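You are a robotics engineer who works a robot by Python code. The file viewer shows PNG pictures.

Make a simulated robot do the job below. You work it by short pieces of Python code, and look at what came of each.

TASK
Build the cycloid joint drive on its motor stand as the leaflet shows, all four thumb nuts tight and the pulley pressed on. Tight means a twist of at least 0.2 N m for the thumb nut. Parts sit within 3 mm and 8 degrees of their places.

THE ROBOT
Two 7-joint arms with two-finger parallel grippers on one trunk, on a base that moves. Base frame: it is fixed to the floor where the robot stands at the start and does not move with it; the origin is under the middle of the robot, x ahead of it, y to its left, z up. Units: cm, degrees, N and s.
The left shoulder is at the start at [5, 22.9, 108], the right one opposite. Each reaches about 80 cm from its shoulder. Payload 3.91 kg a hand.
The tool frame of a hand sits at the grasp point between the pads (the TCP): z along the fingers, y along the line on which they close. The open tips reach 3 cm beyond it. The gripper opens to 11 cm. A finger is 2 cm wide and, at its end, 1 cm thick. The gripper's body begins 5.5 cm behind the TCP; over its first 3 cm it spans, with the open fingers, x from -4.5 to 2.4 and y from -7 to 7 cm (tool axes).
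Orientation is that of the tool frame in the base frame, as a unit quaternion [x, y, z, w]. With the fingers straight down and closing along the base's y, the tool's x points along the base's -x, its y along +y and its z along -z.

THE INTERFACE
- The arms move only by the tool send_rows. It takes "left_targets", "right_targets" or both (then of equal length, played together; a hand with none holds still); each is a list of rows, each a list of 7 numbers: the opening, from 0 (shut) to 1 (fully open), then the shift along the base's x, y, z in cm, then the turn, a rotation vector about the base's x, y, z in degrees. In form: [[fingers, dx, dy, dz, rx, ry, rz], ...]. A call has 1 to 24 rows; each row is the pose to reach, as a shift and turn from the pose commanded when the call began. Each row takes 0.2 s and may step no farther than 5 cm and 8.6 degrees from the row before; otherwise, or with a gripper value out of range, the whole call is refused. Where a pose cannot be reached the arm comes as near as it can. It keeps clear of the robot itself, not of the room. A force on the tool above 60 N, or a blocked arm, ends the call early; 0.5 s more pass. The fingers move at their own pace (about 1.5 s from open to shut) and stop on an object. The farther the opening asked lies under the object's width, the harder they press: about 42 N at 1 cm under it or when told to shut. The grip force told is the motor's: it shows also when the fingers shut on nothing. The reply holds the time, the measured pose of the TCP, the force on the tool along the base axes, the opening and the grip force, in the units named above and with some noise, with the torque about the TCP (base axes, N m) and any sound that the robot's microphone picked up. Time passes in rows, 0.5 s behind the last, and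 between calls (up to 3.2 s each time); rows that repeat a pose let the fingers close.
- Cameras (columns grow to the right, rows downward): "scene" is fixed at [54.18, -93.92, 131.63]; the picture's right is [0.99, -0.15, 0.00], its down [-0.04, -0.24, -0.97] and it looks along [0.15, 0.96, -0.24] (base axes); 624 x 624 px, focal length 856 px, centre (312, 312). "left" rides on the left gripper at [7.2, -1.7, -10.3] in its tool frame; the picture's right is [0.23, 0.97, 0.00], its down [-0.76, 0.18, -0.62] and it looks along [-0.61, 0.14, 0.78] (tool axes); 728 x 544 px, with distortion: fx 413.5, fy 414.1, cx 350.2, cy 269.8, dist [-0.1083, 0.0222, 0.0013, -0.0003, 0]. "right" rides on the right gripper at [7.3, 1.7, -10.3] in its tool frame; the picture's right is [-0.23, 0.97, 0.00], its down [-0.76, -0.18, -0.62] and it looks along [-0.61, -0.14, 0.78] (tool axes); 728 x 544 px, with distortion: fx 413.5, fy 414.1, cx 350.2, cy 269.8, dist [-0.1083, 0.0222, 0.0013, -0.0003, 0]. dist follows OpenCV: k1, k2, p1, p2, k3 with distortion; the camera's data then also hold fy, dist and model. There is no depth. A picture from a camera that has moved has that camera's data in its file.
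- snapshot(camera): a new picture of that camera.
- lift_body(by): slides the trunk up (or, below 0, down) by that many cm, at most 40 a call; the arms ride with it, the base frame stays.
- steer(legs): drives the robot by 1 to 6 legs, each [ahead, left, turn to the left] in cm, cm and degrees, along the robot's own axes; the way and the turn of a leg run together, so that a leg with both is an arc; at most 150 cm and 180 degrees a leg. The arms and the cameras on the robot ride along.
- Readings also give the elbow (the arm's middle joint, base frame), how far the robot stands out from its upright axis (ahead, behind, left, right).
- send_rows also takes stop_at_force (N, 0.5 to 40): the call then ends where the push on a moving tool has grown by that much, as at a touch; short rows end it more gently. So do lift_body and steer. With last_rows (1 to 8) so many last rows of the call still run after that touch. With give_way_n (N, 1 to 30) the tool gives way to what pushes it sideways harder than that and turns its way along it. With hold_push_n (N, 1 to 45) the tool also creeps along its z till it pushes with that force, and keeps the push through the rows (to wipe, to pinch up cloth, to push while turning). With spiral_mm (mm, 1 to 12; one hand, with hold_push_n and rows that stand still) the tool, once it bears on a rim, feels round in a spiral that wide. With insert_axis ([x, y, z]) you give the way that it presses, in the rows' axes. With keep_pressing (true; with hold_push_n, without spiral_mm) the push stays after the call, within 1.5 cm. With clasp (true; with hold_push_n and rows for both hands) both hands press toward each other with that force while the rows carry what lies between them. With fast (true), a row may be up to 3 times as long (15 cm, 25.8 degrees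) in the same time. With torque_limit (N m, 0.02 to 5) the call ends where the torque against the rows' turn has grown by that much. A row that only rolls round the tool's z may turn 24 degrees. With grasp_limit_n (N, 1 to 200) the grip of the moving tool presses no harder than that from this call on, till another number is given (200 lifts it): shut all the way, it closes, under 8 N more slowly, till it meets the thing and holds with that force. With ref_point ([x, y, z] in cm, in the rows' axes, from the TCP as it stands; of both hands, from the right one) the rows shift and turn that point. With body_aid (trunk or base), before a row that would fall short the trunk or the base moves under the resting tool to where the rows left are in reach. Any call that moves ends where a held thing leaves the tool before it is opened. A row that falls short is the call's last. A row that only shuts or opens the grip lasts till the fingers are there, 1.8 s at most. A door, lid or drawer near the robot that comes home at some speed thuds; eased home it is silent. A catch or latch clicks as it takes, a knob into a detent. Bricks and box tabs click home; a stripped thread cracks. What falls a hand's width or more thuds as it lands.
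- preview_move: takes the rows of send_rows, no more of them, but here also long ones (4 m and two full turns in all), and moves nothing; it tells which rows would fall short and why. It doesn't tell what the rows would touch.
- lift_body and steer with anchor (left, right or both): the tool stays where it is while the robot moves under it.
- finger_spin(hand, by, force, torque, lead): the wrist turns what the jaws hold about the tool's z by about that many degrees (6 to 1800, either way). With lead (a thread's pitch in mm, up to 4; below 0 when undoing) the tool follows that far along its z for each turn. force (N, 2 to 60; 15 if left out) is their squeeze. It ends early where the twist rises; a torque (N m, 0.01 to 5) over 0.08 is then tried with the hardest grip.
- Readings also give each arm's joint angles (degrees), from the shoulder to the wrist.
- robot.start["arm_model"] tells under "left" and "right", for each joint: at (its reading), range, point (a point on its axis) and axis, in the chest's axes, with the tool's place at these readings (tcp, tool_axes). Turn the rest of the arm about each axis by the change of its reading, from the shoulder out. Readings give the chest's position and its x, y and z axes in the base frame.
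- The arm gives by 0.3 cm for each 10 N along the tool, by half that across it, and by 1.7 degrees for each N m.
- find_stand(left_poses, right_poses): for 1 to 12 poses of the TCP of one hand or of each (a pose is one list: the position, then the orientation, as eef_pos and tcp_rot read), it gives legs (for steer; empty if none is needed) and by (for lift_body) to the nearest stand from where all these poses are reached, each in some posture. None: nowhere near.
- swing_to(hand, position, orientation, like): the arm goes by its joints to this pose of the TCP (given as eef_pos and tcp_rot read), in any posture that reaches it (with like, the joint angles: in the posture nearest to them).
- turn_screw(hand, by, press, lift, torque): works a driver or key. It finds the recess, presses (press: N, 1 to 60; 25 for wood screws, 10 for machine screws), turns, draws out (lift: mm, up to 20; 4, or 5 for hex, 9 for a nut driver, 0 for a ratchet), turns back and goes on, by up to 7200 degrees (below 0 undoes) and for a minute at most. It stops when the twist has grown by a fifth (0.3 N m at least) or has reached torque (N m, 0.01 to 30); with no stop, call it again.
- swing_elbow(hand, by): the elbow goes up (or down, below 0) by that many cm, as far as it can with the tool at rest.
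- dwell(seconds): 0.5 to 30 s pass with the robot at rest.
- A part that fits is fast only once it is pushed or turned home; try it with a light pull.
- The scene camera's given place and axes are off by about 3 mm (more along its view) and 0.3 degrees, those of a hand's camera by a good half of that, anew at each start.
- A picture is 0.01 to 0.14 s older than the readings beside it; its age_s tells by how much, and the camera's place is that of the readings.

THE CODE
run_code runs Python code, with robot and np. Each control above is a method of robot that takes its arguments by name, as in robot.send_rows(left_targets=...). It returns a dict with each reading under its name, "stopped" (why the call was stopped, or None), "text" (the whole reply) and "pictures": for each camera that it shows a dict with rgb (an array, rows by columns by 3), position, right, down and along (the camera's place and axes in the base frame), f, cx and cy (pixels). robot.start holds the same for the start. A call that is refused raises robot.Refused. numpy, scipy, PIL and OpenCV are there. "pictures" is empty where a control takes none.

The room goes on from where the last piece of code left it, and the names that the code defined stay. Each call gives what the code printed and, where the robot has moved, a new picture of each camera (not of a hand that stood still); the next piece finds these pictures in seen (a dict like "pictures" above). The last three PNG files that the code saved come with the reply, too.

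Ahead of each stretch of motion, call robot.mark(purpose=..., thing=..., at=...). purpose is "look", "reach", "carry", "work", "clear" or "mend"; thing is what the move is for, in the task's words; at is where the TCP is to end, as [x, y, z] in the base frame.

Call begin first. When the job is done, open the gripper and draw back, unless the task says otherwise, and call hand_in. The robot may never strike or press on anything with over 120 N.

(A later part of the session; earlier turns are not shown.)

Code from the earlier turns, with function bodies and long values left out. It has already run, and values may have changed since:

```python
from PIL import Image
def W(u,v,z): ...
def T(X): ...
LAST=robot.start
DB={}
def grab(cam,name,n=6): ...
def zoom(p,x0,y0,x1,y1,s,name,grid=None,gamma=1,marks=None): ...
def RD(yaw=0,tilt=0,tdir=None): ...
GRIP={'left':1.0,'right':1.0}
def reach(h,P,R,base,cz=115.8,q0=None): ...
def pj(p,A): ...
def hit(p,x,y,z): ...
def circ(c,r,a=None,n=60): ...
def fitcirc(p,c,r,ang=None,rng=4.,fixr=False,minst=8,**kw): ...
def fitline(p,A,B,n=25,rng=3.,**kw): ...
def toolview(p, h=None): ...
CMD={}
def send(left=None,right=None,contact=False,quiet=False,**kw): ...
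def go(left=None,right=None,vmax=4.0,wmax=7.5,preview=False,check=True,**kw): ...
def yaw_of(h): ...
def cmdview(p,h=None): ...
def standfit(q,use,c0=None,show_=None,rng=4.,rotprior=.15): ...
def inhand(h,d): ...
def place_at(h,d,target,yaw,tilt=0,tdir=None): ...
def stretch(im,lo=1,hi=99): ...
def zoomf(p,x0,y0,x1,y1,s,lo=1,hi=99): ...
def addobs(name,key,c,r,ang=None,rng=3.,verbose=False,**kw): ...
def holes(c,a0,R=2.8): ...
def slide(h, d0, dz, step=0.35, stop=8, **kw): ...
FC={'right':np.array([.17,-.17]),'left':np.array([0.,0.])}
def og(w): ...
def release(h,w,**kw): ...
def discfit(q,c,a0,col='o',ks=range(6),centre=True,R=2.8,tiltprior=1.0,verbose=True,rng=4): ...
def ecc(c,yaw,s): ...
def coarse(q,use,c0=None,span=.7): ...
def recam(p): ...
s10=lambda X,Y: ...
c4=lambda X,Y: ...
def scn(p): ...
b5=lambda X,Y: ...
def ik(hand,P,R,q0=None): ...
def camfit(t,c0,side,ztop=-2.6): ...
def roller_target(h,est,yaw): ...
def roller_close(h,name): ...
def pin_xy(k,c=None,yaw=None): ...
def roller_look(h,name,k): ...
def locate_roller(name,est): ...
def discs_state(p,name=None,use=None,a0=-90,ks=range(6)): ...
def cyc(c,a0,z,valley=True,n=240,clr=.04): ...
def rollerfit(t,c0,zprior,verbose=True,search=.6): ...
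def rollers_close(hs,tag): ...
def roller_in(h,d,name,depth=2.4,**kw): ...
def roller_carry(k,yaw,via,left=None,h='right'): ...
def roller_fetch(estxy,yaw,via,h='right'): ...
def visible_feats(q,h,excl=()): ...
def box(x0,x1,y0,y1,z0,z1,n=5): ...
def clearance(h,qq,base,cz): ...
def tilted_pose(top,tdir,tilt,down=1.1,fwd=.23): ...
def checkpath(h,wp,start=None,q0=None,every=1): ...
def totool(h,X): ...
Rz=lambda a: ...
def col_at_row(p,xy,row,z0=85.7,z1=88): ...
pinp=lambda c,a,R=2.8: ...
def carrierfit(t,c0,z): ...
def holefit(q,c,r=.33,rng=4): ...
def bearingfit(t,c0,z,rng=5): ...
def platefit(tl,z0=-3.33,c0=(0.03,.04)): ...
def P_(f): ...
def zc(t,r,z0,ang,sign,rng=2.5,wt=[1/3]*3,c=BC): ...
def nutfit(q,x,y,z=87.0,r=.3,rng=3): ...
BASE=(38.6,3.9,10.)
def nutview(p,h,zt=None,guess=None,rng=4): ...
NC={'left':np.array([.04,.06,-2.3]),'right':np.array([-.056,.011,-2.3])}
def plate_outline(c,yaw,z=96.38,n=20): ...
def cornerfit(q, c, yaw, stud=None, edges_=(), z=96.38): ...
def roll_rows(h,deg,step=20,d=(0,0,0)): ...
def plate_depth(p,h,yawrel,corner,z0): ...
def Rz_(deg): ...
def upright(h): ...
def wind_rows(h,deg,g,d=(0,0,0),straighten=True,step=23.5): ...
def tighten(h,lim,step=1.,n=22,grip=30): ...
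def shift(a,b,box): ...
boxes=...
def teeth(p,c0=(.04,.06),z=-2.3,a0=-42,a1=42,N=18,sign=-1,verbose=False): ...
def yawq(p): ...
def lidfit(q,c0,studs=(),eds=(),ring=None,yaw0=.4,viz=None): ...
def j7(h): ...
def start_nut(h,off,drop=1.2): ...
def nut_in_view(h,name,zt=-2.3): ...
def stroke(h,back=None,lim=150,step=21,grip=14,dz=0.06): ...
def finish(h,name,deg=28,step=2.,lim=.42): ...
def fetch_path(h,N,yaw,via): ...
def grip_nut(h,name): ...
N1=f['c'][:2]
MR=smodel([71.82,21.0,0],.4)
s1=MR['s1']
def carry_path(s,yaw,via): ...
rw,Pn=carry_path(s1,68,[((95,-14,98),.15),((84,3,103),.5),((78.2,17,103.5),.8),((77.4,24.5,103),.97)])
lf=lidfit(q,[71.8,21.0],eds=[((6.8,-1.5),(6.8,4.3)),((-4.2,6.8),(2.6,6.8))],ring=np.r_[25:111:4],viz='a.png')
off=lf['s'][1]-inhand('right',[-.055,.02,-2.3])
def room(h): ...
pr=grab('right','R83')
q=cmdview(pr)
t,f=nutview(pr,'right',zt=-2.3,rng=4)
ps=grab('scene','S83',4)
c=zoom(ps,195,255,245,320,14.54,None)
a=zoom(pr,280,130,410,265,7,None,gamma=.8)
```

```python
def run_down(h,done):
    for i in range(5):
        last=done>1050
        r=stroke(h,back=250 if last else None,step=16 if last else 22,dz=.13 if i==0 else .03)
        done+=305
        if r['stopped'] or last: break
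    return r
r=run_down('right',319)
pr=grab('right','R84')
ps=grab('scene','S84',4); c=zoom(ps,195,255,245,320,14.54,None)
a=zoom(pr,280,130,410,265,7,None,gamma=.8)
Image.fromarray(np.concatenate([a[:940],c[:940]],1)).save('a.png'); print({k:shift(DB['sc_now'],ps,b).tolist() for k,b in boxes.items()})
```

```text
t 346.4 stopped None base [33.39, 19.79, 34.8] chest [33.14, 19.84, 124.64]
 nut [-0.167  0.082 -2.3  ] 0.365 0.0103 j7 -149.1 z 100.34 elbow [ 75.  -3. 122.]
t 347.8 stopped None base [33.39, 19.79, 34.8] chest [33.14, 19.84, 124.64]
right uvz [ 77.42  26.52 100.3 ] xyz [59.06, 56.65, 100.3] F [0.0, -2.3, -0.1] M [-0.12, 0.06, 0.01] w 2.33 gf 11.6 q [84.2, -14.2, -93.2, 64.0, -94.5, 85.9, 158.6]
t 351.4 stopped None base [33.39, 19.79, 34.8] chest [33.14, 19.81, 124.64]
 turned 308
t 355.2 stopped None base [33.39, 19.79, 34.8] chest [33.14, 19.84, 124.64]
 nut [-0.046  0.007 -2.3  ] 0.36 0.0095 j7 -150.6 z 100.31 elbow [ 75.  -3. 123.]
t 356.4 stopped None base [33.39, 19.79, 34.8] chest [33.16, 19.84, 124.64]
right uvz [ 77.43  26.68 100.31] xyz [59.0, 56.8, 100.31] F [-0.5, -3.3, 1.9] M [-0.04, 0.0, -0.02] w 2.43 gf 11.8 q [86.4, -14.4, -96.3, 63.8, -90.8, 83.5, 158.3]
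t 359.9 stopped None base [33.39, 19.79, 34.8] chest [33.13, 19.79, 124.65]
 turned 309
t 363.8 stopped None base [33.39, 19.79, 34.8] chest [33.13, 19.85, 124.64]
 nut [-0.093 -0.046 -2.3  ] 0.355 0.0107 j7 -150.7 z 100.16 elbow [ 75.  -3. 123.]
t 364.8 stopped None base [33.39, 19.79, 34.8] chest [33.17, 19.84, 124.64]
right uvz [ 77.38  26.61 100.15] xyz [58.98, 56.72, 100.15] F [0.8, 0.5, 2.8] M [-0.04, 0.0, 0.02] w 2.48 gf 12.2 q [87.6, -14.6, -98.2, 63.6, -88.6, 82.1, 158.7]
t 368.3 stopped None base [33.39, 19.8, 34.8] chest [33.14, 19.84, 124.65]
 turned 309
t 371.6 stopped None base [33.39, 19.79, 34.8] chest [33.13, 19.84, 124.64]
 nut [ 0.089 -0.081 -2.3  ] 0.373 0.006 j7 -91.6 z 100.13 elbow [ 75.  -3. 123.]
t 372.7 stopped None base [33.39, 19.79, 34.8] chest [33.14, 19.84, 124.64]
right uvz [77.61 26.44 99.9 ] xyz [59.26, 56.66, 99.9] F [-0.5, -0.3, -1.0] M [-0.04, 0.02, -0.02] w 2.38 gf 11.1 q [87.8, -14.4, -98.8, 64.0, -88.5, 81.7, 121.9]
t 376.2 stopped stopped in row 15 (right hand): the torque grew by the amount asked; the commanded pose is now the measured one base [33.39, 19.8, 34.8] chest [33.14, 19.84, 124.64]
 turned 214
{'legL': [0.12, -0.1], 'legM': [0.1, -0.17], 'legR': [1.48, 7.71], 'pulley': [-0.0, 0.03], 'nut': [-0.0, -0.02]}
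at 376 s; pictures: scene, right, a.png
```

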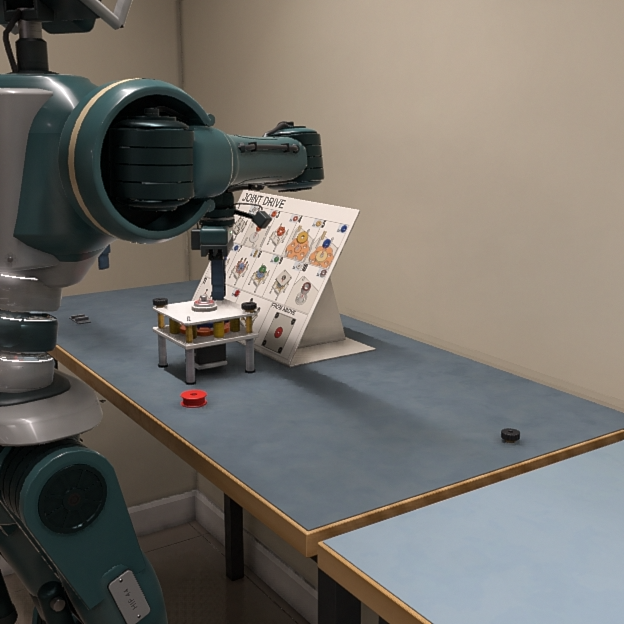

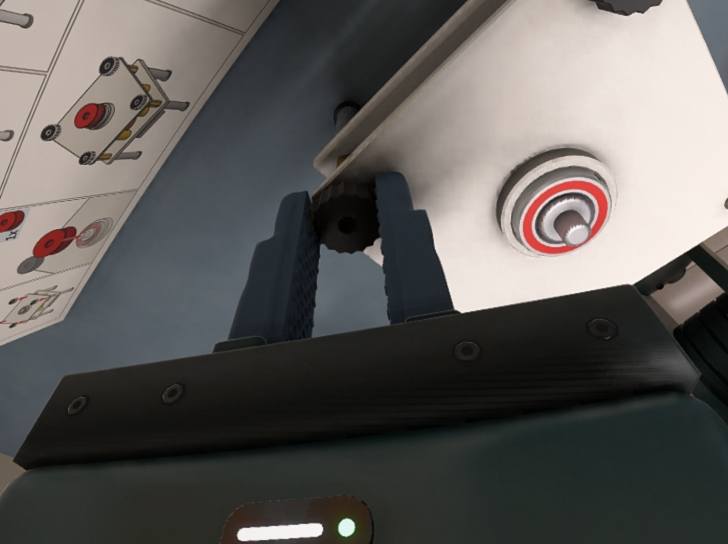

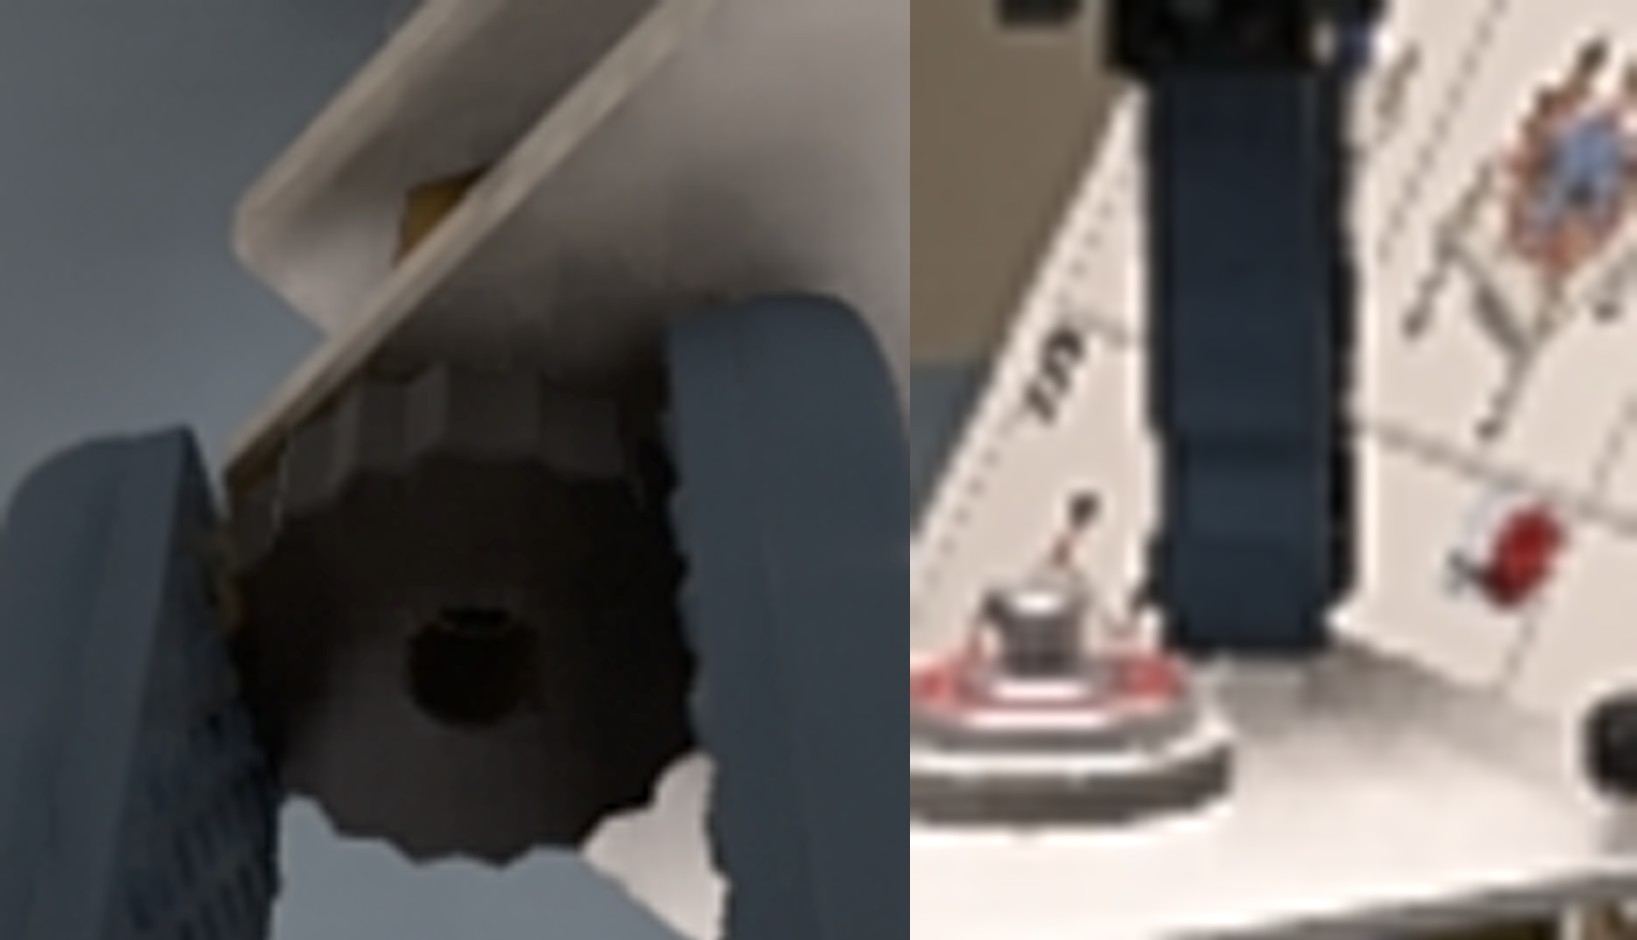

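```python
_teeth=teeth
def teeth2(p,h):
    t=toolview(p); f=fitcirc(t,[*FC[h][:2],-2.3],.365,ang=np.arange(0,360,10),rng=7,wt=[1/3]*3,sign=-1,minst=1.)
    return _teeth(p,c0=f['c'][:2])[0]
def finish(h,name,deg=28,step=2.,lim=.42):
    p0=grab(h,name+'a',4)
    ax=CMD[h][1][:,2]; n=int(round(deg/step))
    rows=[[0,0,0,0,0,0,0]]+[[0,0,0,0,*(ax*step*(i+1))] for i in range(n)]
    r=send(**{h:rows},torque_limit=lim,grasp_limit_n=200,contact=True)
    p1=grab(h,name+'b',4)
    Image.fromarray(np.concatenate([zoom(p0,285,130,415,265,6,None,gamma=.6),zoom(p1,285,130,415,265,6,None,gamma=.6)],1)).save('a.png')
    a0=teeth2(p0,h); a1=teeth2(p1,h); dy=(yawq(p0)-yawq(p1)+180)%360-180
    print('hand turned',round(dy,1),'slip (mod 20)',round((a1[2]-a0[2]+3)%20-3,1),'Mz',r[h+'_moment'][2])
    return r
r=finish('right','F3')
ps=grab('scene','S85',4)
boxes['legR']=(243,366,259,378); boxes['footM']=(182,376,199,388)
print({k:shift(DB['sc_now'],ps,b).tolist() for k,b in boxes.items()})
```

```text
right uvz [77.57 26.41 99.89] xyz [59.24, 56.62, 99.89] F [-0.7, -1.5, 0.9] M [0.11, -0.06, 0.0] w 2.31 gf 40.2 q [87.9, -14.5, -98.9, 63.7, -88.1, 81.8, 148.3]
t 383.2 stopped stopped in row 15 (right hand): the torque grew by the amount asked; the commanded pose is now the measured one base [33.39, 19.8, 34.8] chest [33.13, 19.84, 124.64]
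hand turned 26.5 slip (mod 20) -0.1 Mz 0.0
{'legL': [0.2, -0.07], 'legM': [0.1, -0.16], 'legR': [0.25, -0.05], 'pulley': [-0.01, 0.0], 'nut': [0.0, -0.01], 'footM': [0.09, -0.13]}
at 383 s; pictures: scene, right, a.png
```

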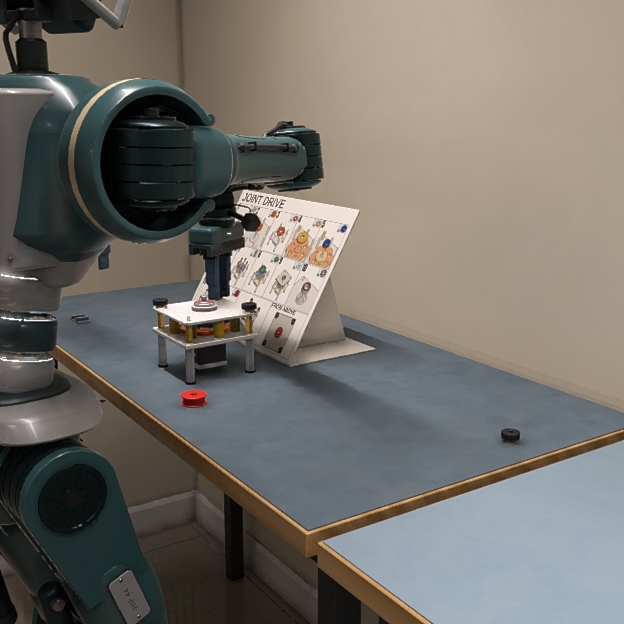

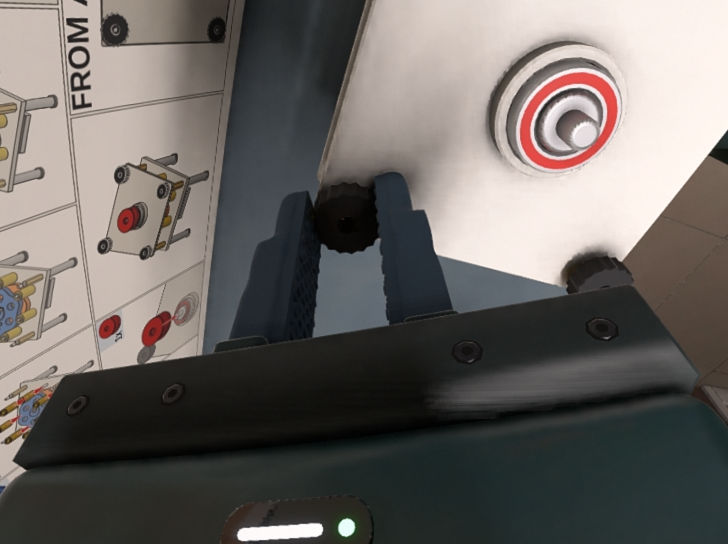

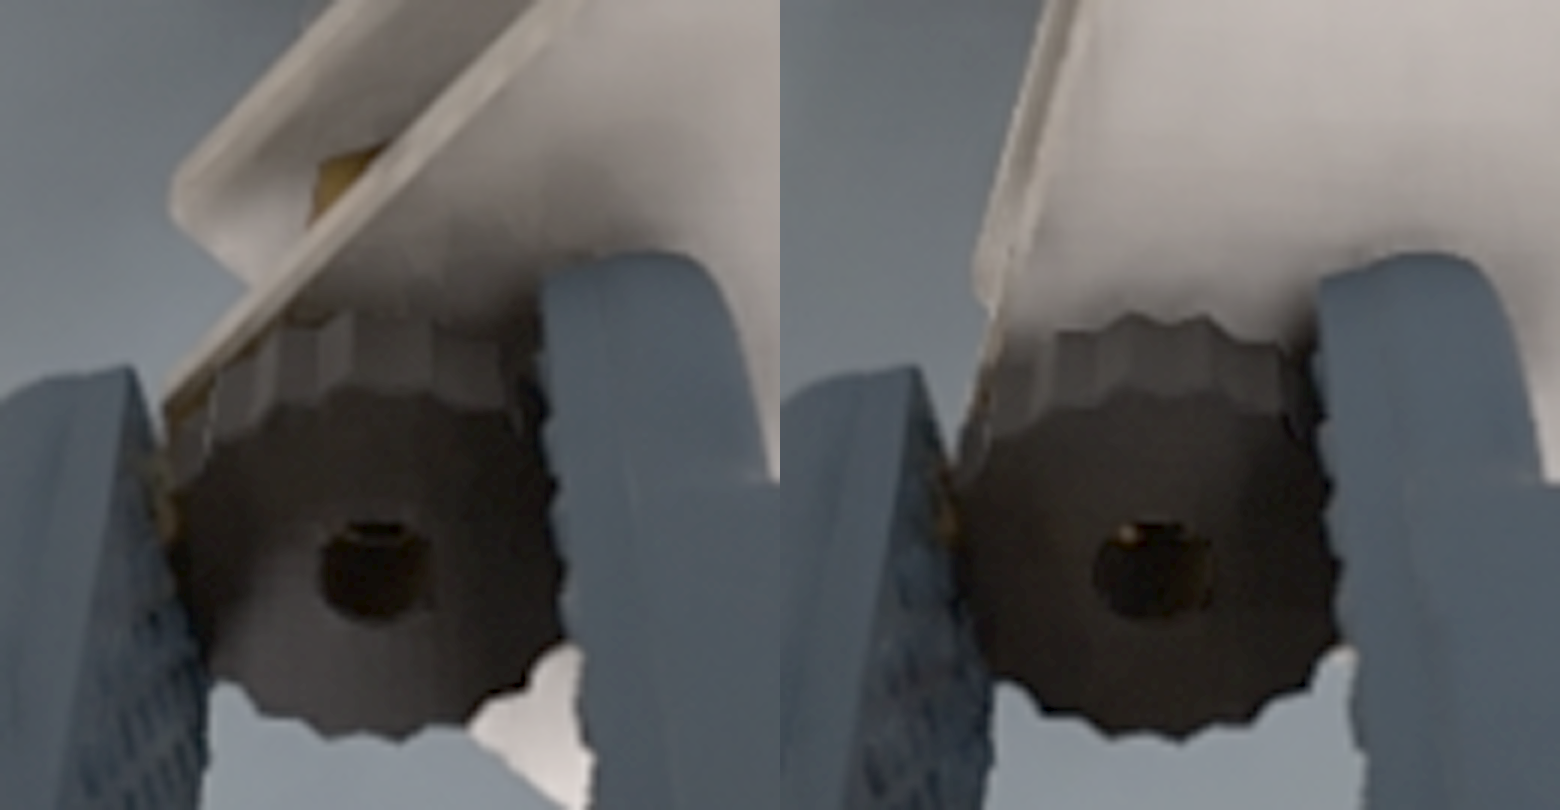

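```python
print(yaw_of('right'))
rw=fetch_path('right',N1,290,[((78,21,103.3),.12),((82,2,102.5),.45),((90.2,-25,97),.9)])
checkpath('right',rw,every=4); rr=go(right=rw,preview=True,wmax=8.2)
assert 'every row is in reach' in rr['text']
robot.mark(purpose='clear',thing='thumb nut',at=[float(x) for x in CMD['right'][0]])
release('right',4.2)
robot.mark(purpose='reach',thing='thumb nut',at=[float(x) for x in W(*N1,89.4)])
r=go(right=rw,wmax=8.2)
r=grip_nut('right','R85')
```

```text
120.07789500161289
0 [77.6 26.4 99.9] 0.0 [ 88. -15. -99.  64. -88.  81. 148.] {'upper': 25.9, 'elbow': 23.9, 'fore': 17.4, 'wrist': 13.3, 'hand': 8.3, 'low': 10.9}
4 [ 78.   21.1 103.3] 0.0 [ 92.  -3. -97.  79. -87.  84. 132.] {'upper': 28.4, 'elbow': 26.4, 'fore': 18.7, 'wrist': 14.6, 'hand': 10.0, 'low': 14.3}
8 [ 79.8  11.2 103. ] 0.0 [ 92.  15. -98.  97. -89.  83. 101.] {'upper': 29.3, 'elbow': 27.3, 'fore': 17.1, 'wrist': 13.0, 'hand': 7.8, 'low': 14.0}
12 [ 82.4   0.5 102.4] 0.0 [  93.   34. -100.  107.  -90.   81.   62.] {'upper': 31.2, 'elbow': 29.2, 'fore': 18.3, 'wrist': 14.9, 'hand': 9.9, 'low': 13.4}
16 [ 85.4 -10.2 101. ] 0.0 [  92.   51. -102.  108.  -92.   80.   16.] {'upper': 35.6, 'elbow': 33.6, 'fore': 23.1, 'wrist': 21.3, 'hand': 15.6, 'low': 12.0}
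20 [ 88.8 -21.   98.3] 0.0 [  90.   63. -104.  100.  -92.   76.  -34.] {'upper': 39.9, 'elbow': 37.9, 'fore': 19.7, 'wrist': 19.5, 'hand': 17.1, 'low': 9.3}
24 [ 92.3 -30.9  92.4] 0.0 [  83.   65. -106.   82.  -90.   68.  -82.] {'upper': 41.0, 'elbow': 39.0, 'fore': 16.2, 'wrist': 16.0, 'hand': 12.8, 'low': 3.4}
25 [ 92.3 -30.9  91. ] 0.0 [  82.   64. -107.   81.  -90.   66.  -83.] {'upper': 40.7, 'elbow': 38.7, 'fore': 16.2, 'wrist': 16.0, 'hand': 12.8, 'low': 2.0}
23 rows; every row is in reach
t 384.0 stopped None base [33.39, 19.79, 34.8] chest [33.14, 19.84, 124.64]
right uvz [ 92.13 -30.97  90.92] xyz [96.61, 10.7, 90.92] F [0.4, 0.5, 0.2] M [-0.02, 0.02, 0.02] w 4.21 gf 0.0 q [82.4, 64.1, -106.7, 80.7, -89.5, 66.2, -83.3]
t 389.2 stopped None base [33.39, 19.79, 34.8] chest [33.22, 19.84, 124.51]
hover {'c': array([ 0.12 ,  0.035, -3.837]), 'r': np.float64(0.362), 'mad': 0.0032, 'n': 36} [ 92.23089219 -30.9577148   90.95701581]
right uvz [ 92.22 -31.07  89.33] xyz [96.73, 10.65, 89.33] F [0.3, -0.4, -0.6] M [0.0, 0.0, 0.01] w 2.42 gf 42.1 q [80.4, 62.9, -106.8, 78.7, -89.3, 64.3, -83.9]
t 390.5 stopped None base [33.39, 19.79, 34.8] chest [33.22, 19.81, 124.55]
held {'c': array([-0.057,  0.015, -2.3  ]), 'r': np.float64(0.362), 'mad': 0.0051, 'n': 36}
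at 391 s; pictures: scene, right, a.png
```

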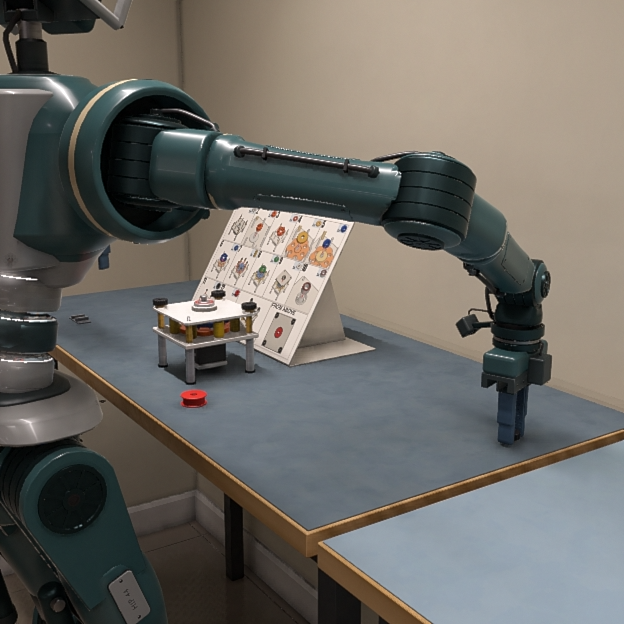

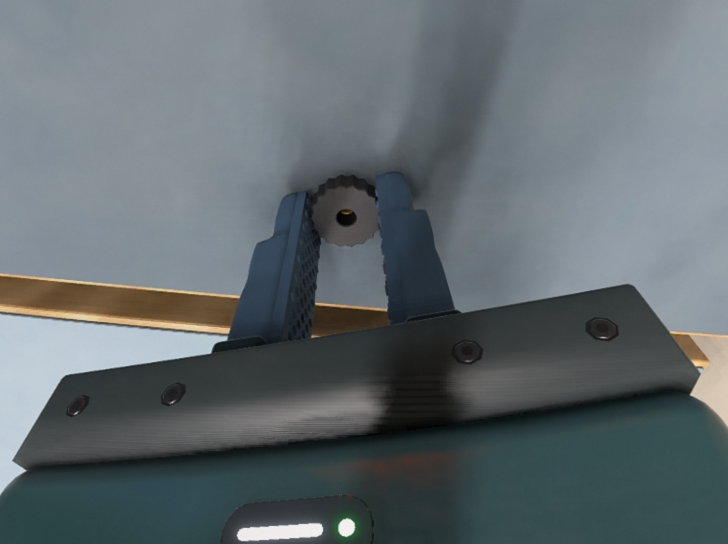

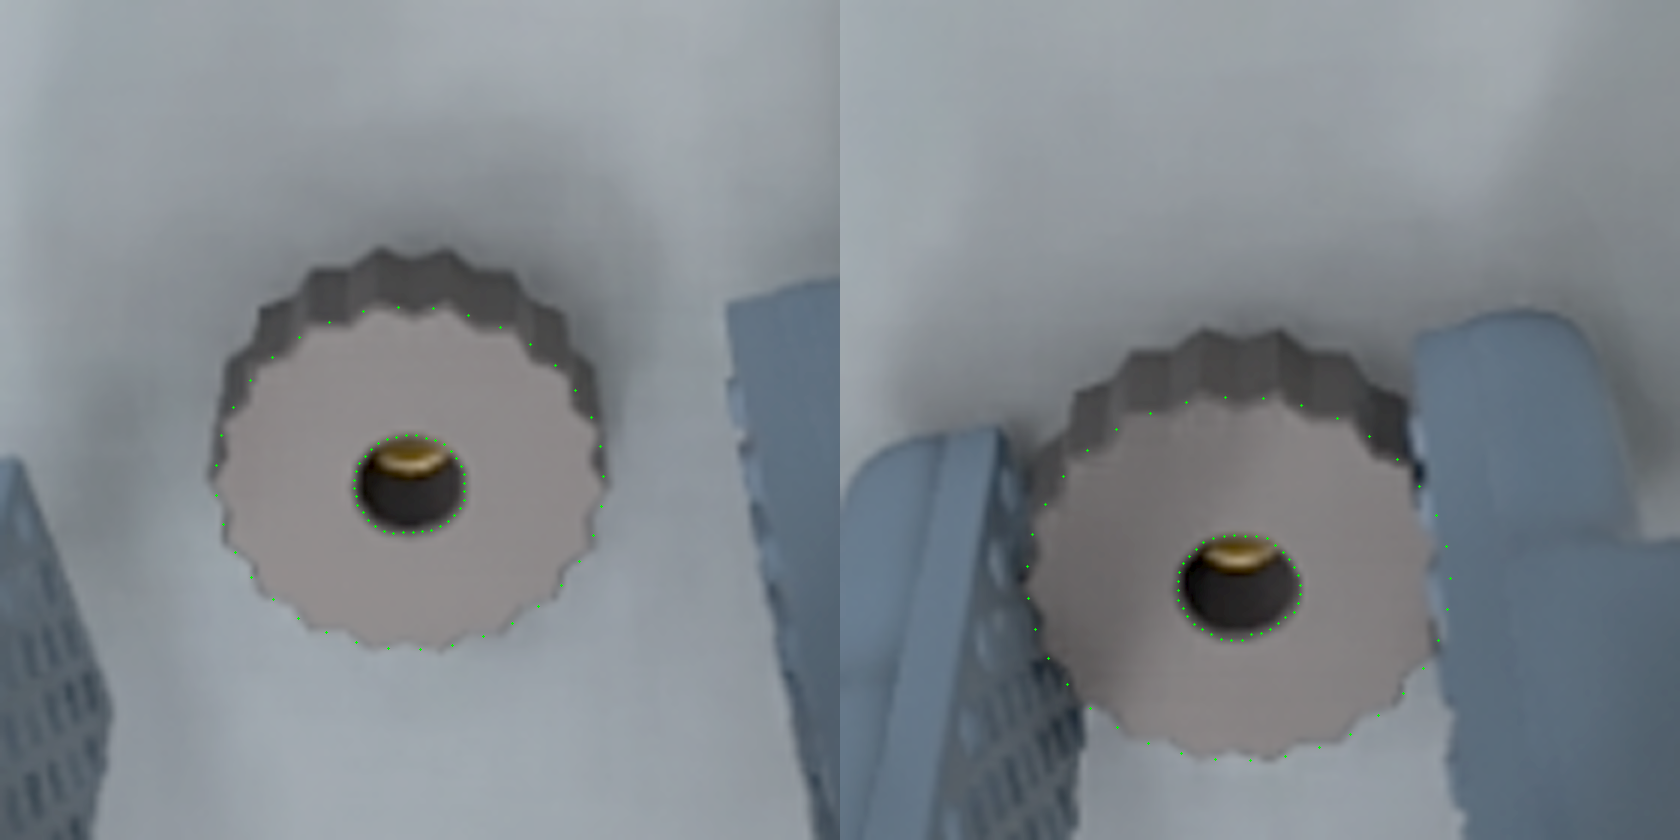

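```python
gr=GRIP['right']; s3=MR['s3']
qq,e=reach('right',W(s3[0],s3[1],101.4),RD(80),BASE,124.6,np.array([88,10,-96,110,-90,85,-150.])); print(qq.round(0),e)
yaw=80+(qq[6]+157); print(yaw)
rw,Pn=carry_path(s3,yaw,[((88.5,-25,97.5),.15),((76,-3,102.5),.55),((67.5,12.5,102.8),.95)])
rr=go(right=rw,preview=True,wmax=8.2); assert 'every row is in reach' in rr['text']
robot.mark(purpose='carry',thing='thumb nut',at=[float(x) for x in Pn+[0,0,-.9]])
r=go(right=rw,wmax=8.2)
pr=grab('right','R86'); q=cmdview(pr)
t,f=nutview(pr,'right',zt=-2.3,rng=4); print(P_(f),T(CMD['right'][0]),inhand('right',NC['right']))
print(robot.preview_move(right_targets=wind_rows('right',-room('right'),gr,straighten=False,step=21))['text'])
zoom(pr,0,0,578,380,2.2,'a.png',marks=np.r_[pj(q,plate_outline([71.82,21],.4)),pj(q,[MR['s%d'%i]+[0,0,.64] for i in range(4)]),pj(q,circ([71.82,21,97.6],1.55,n=24))])
```

```text
[  88.    3.  -96.  110.  -94.   84. -143.] 0.000164552719847711
93.96591662177943
22 rows; every row is in reach
right uvz [ 66.25  15.62 101.32] xyz [53.52, 42.06, 101.32] F [-0.5, 0.0, -1.2] M [-0.01, -0.03, -0.02] w 2.42 gf 42.3 q [90.8, 2.7, -98.5, 109.3, -92.2, 81.8, -157.2]
t 395.4 stopped None base [33.39, 19.79, 34.8] chest [33.08, 19.74, 124.61]
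{'c': array([-0.051,  0.005, -2.3  ]), 'r': np.float64(0.368), 'mad': 0.0057, 'n': 32} [ 66.26577557  15.53121451 101.35182861] [66.25821555 15.47267337 99.05183083]
every row is in reach
at 395 s; pictures: scene, right, a.png
```

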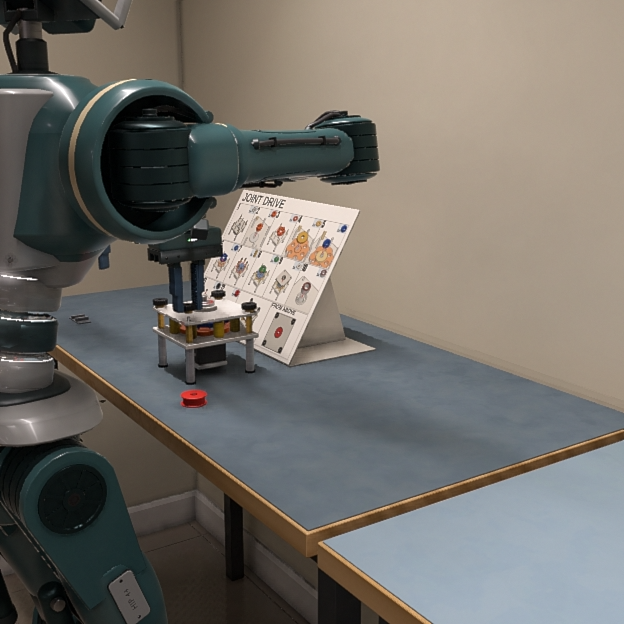

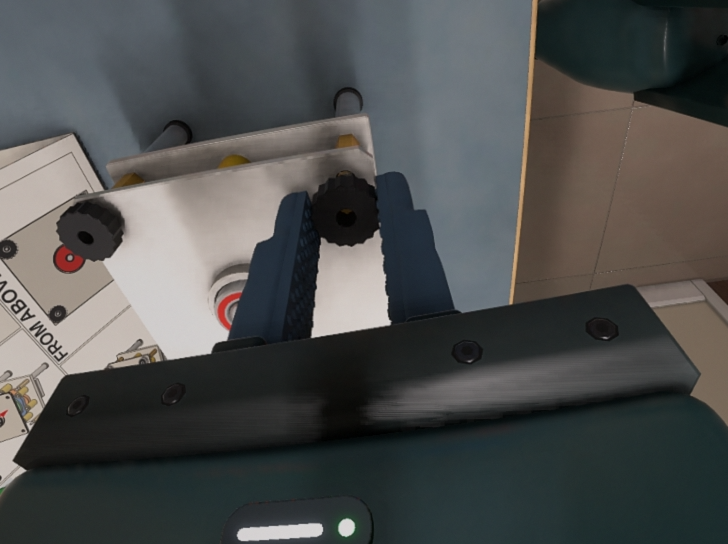

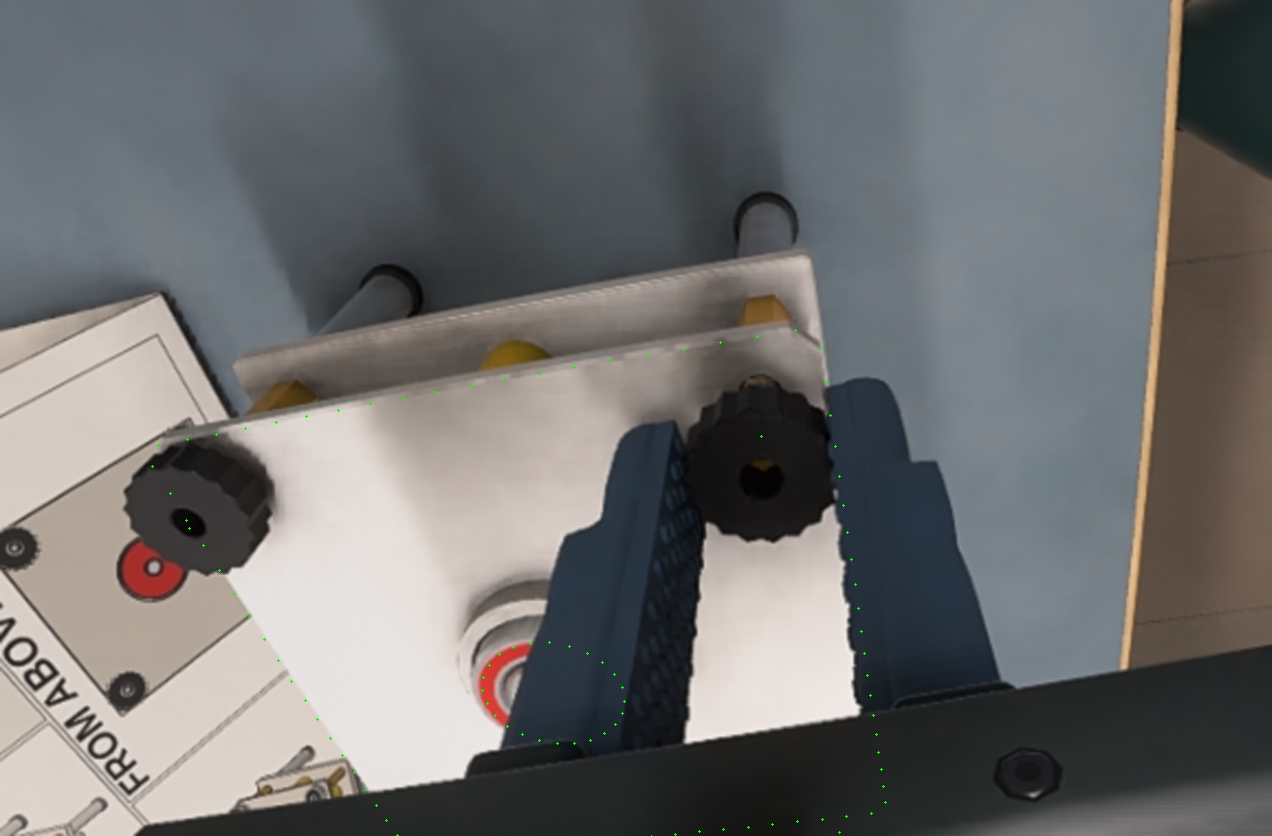

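```python
print([ (a,pj(q,circ([71.82,21,97.59],1.552,[a]))[0].round(0)) for a in range(-90,60,15)])
lf=lidfit(q,[71.82,21.0],eds=[((6.8,-2.0),(6.8,4.5))],ring=np.r_[-55:25:4])
f=nutfit(q,85.5,238,z=97.78+lf['x'][2],r=.36,rng=2); print(P_(f),lf['s'][0])
off=lf['s'][3]-inhand('right',[-.055,.01,-2.3]); print(off)
mk=np.r_[pj(q,plate_outline(lf['x'][:2],lf['x'][3],96.38+lf['x'][2],n=60)),pj(q,plate_outline(lf['x'][:2],lf['x'][3],96.08+lf['x'][2],n=60)),pj(q,circ(lf['s'][3]-[0,0,.76],.42,n=36))]
a=zoom(pr,305,130,395,200,10,None,gamma=.9,marks=mk); b=zoom(pr,100,160,190,230,10,None,gamma=1.2,marks=mk)
Image.fromarray(np.concatenate([b,a],1)).save('a.png')
```

```text
[(-90, array([241., 292.])), (-75, array([233., 294.])), (-60, array([226., 297.])), (-45, array([222., 302.])), (-30, array([219., 307.])), (-15, array([219., 313.])), (0, array([221., 319.])), (15, array([225., 325.])), (30, array([230., 330.])), (45, array([237., 333.]))]
lid [72.214 21.455 -0.502  0.376] [0.4, 0.9]
{'c': array([77.848, 15.59 , 97.278]), 'r': np.float64(0.345), 'mad': 0.0061, 'n': 36} [77.84575262 15.89630516 96.63779375]
[ 0.39292665  0.34795685 -2.41404378]
at 395 s; pictures: a.png
```

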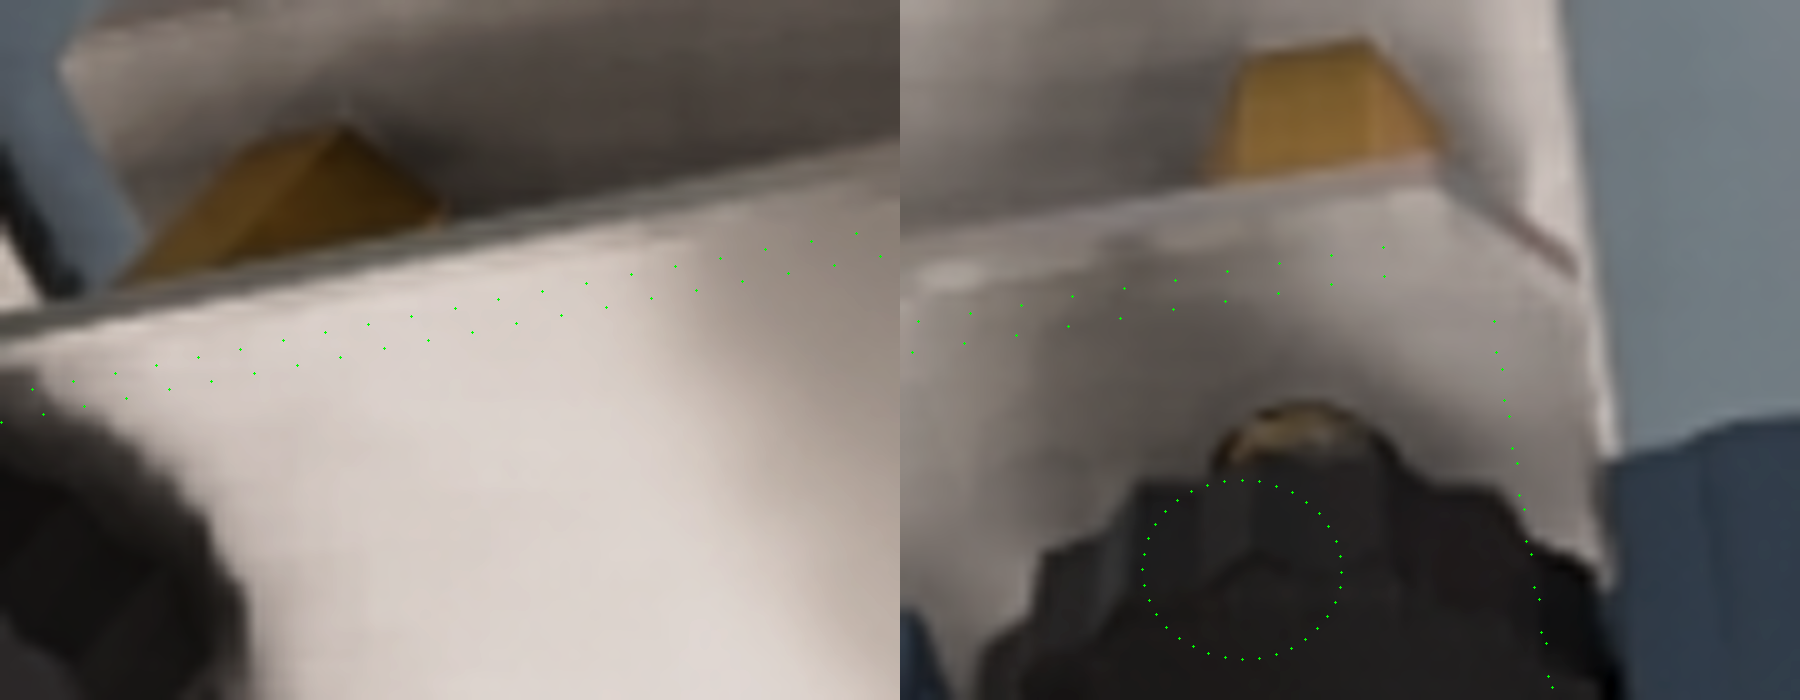

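```python
for dz in (0,-.1):
    fh=fitcirc(q,hit(q,345.8,179,96.38+dz),.42,ang=np.arange(-150,-24,6),rng=2,wt=[1/3]*3,sign=-1,minst=2,fixr=True); print(P_(fh))
    f=nutfit(q,85.5,238,z=97.78+dz,r=.36,rng=2); print(P_(f), np.linalg.norm(f['c'][:2]-fh['c'][:2]))
    e=fitline(q,[74,14.2,96.38+dz],[77,14.2,96.38+dz],n=12,rng=3); print(e['A'],e['B'])
    print('off',fh['c']-inhand('right',[-.055,.01,-2.3]))
c_=fh['c'][:2]+[5.55,5.63]
mk=np.r_[pj(q,plate_outline(c_,.38,96.28,n=60)),pj(q,circ(fh['c'],.42,n=36))]
a=zoom(pr,305,130,395,200,10,None,gamma=.9,marks=mk); b=zoom(pr,100,160,190,230,10,None,gamma=1.2,marks=mk)
Image.fromarray(np.concatenate([b,a],1)).save('a.png')
```

```text
{'c': array([66.29 , 15.281, 96.38 ]), 'r': 0.42, 'mad': 0.0037, 'n': 21}
{'c': array([77.395, 15.322, 97.78 ]), 'r': np.float64(0.333), 'mad': 0.0059, 'n': 36} 11.105075686369714
[74.    14.103 96.38 ] [77.    14.114 96.38 ]
off [ 0.02693371 -0.19401223 -2.67183753]
{'c': array([66.299, 15.326, 96.28 ]), 'r': 0.42, 'mad': 0.0038, 'n': 21}
{'c': array([77.485, 15.375, 97.68 ]), 'r': np.float64(0.335), 'mad': 0.0059, 'n': 36} 11.186107321137225
[74.    14.138 96.28 ] [77.    14.164 96.28 ]
off [ 0.03593371 -0.14901223 -2.77183753]
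at 395 s; pictures: a.png
```

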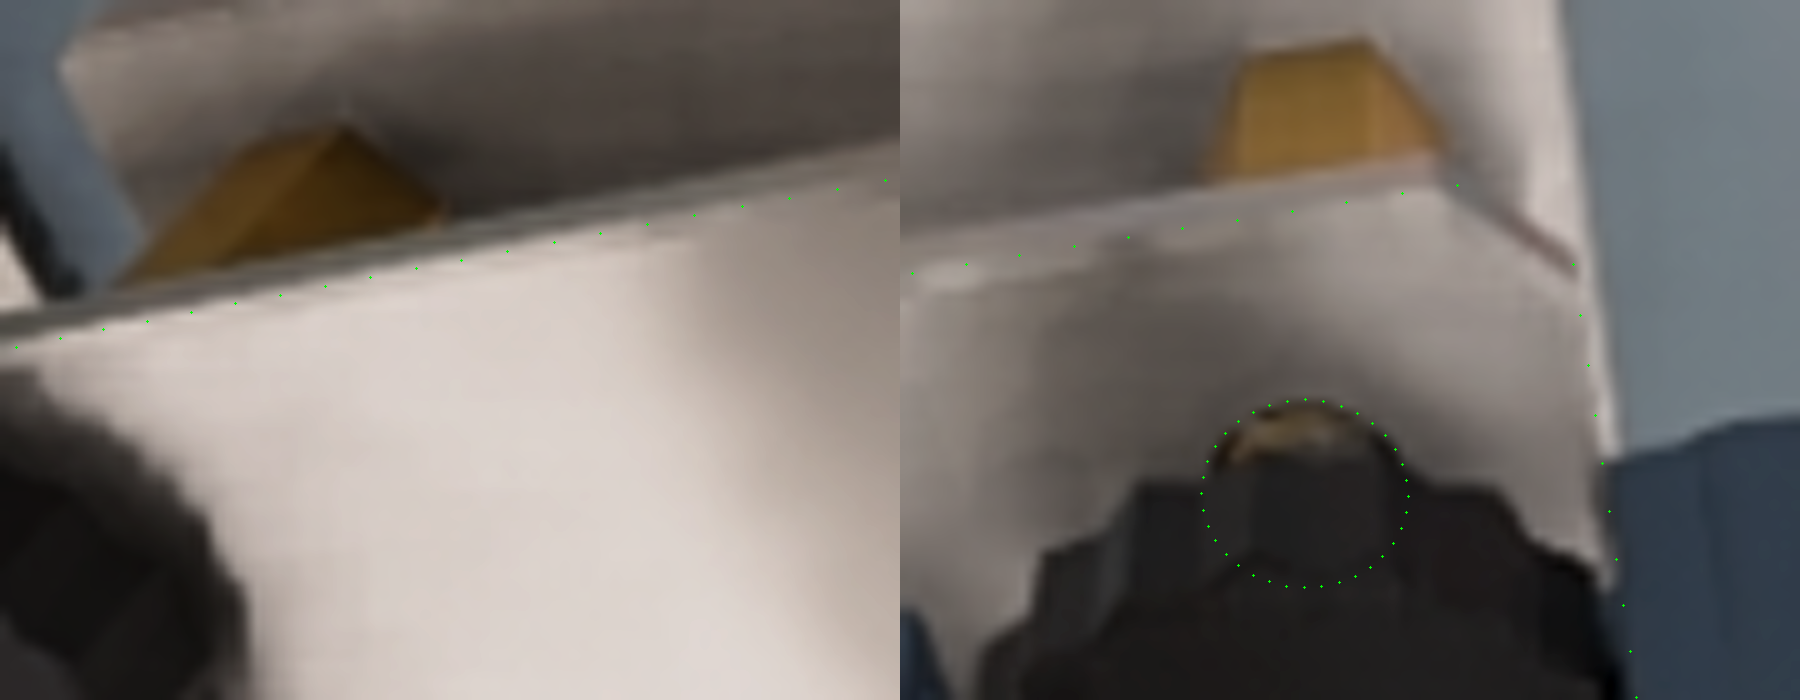

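```python
r=start_nut('right',[.035,-.15],drop=1.35)
pr=grab('right','R87'); q=cmdview(pr)
t,f=nutview(pr,'right',zt=-2.3,rng=4); print(P_(f),yaw_of('right'),CMD['right'][1][:,2],T(LAST['right_elbow']))
ps=grab('scene','S87',4); c=zoom(ps,165,270,215,335,14.54,None)
a=zoom(pr,280,130,410,265,7,None,gamma=.8)
Image.fromarray(np.concatenate([a[:940],c[:940]],1)).save('a.png'); print({k:shift(DB['sc_now'],ps,b).tolist() for k,b in boxes.items()})
```

```text
right uvz [ 66.28  15.5  100.41] xyz [53.59, 41.96, 100.41] F [0.4, -0.5, 0.5] M [-0.05, 0.01, 0.01] w 2.41 gf 42.6 q [90.0, 2.9, -99.6, 109.4, -93.3, 81.0, -157.1]
t 397.1 stopped stopped in row 7 (right hand): the force on the tool changed by as much as was asked; the commanded pose now lies on the row's line, as far along as the tool got base [33.39, 19.79, 34.8] chest [33.08, 19.75, 124.61]
drop 0.94
right uvz [ 66.26  15.44 100.34] xyz [53.6, 41.9, 100.34] F [-2.8, -1.1, 3.7] M [-0.01, 0.05, 0.02] w 2.41 gf 42.3 q [76.7, 4.0, -89.1, 109.4, -102.5, 94.4, 157.7]
t 401.0 stopped None base [33.38, 19.79, 34.8] chest [33.03, 19.73, 124.61]
turned 315 drop 1.01
{'c': array([-0.074,  0.013, -2.3  ]), 'r': np.float64(0.366), 'mad': 0.0108, 'n': 36} 137.15476441501517 [ 3.11850000e-04  1.97505000e-03 -9.99998001e-01] [ 77.23479424 -12.45652276 117.74      ]
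{'legL': [0.08, -0.03], 'legM': [0.35, -0.03], 'legR': [0.58, 0.07], 'pulley': [-0.0, 0.03], 'nut': [-0.01, -0.51], 'footM': [0.06, -0.02]}
at 401 s; pictures: scene, right, a.png
```

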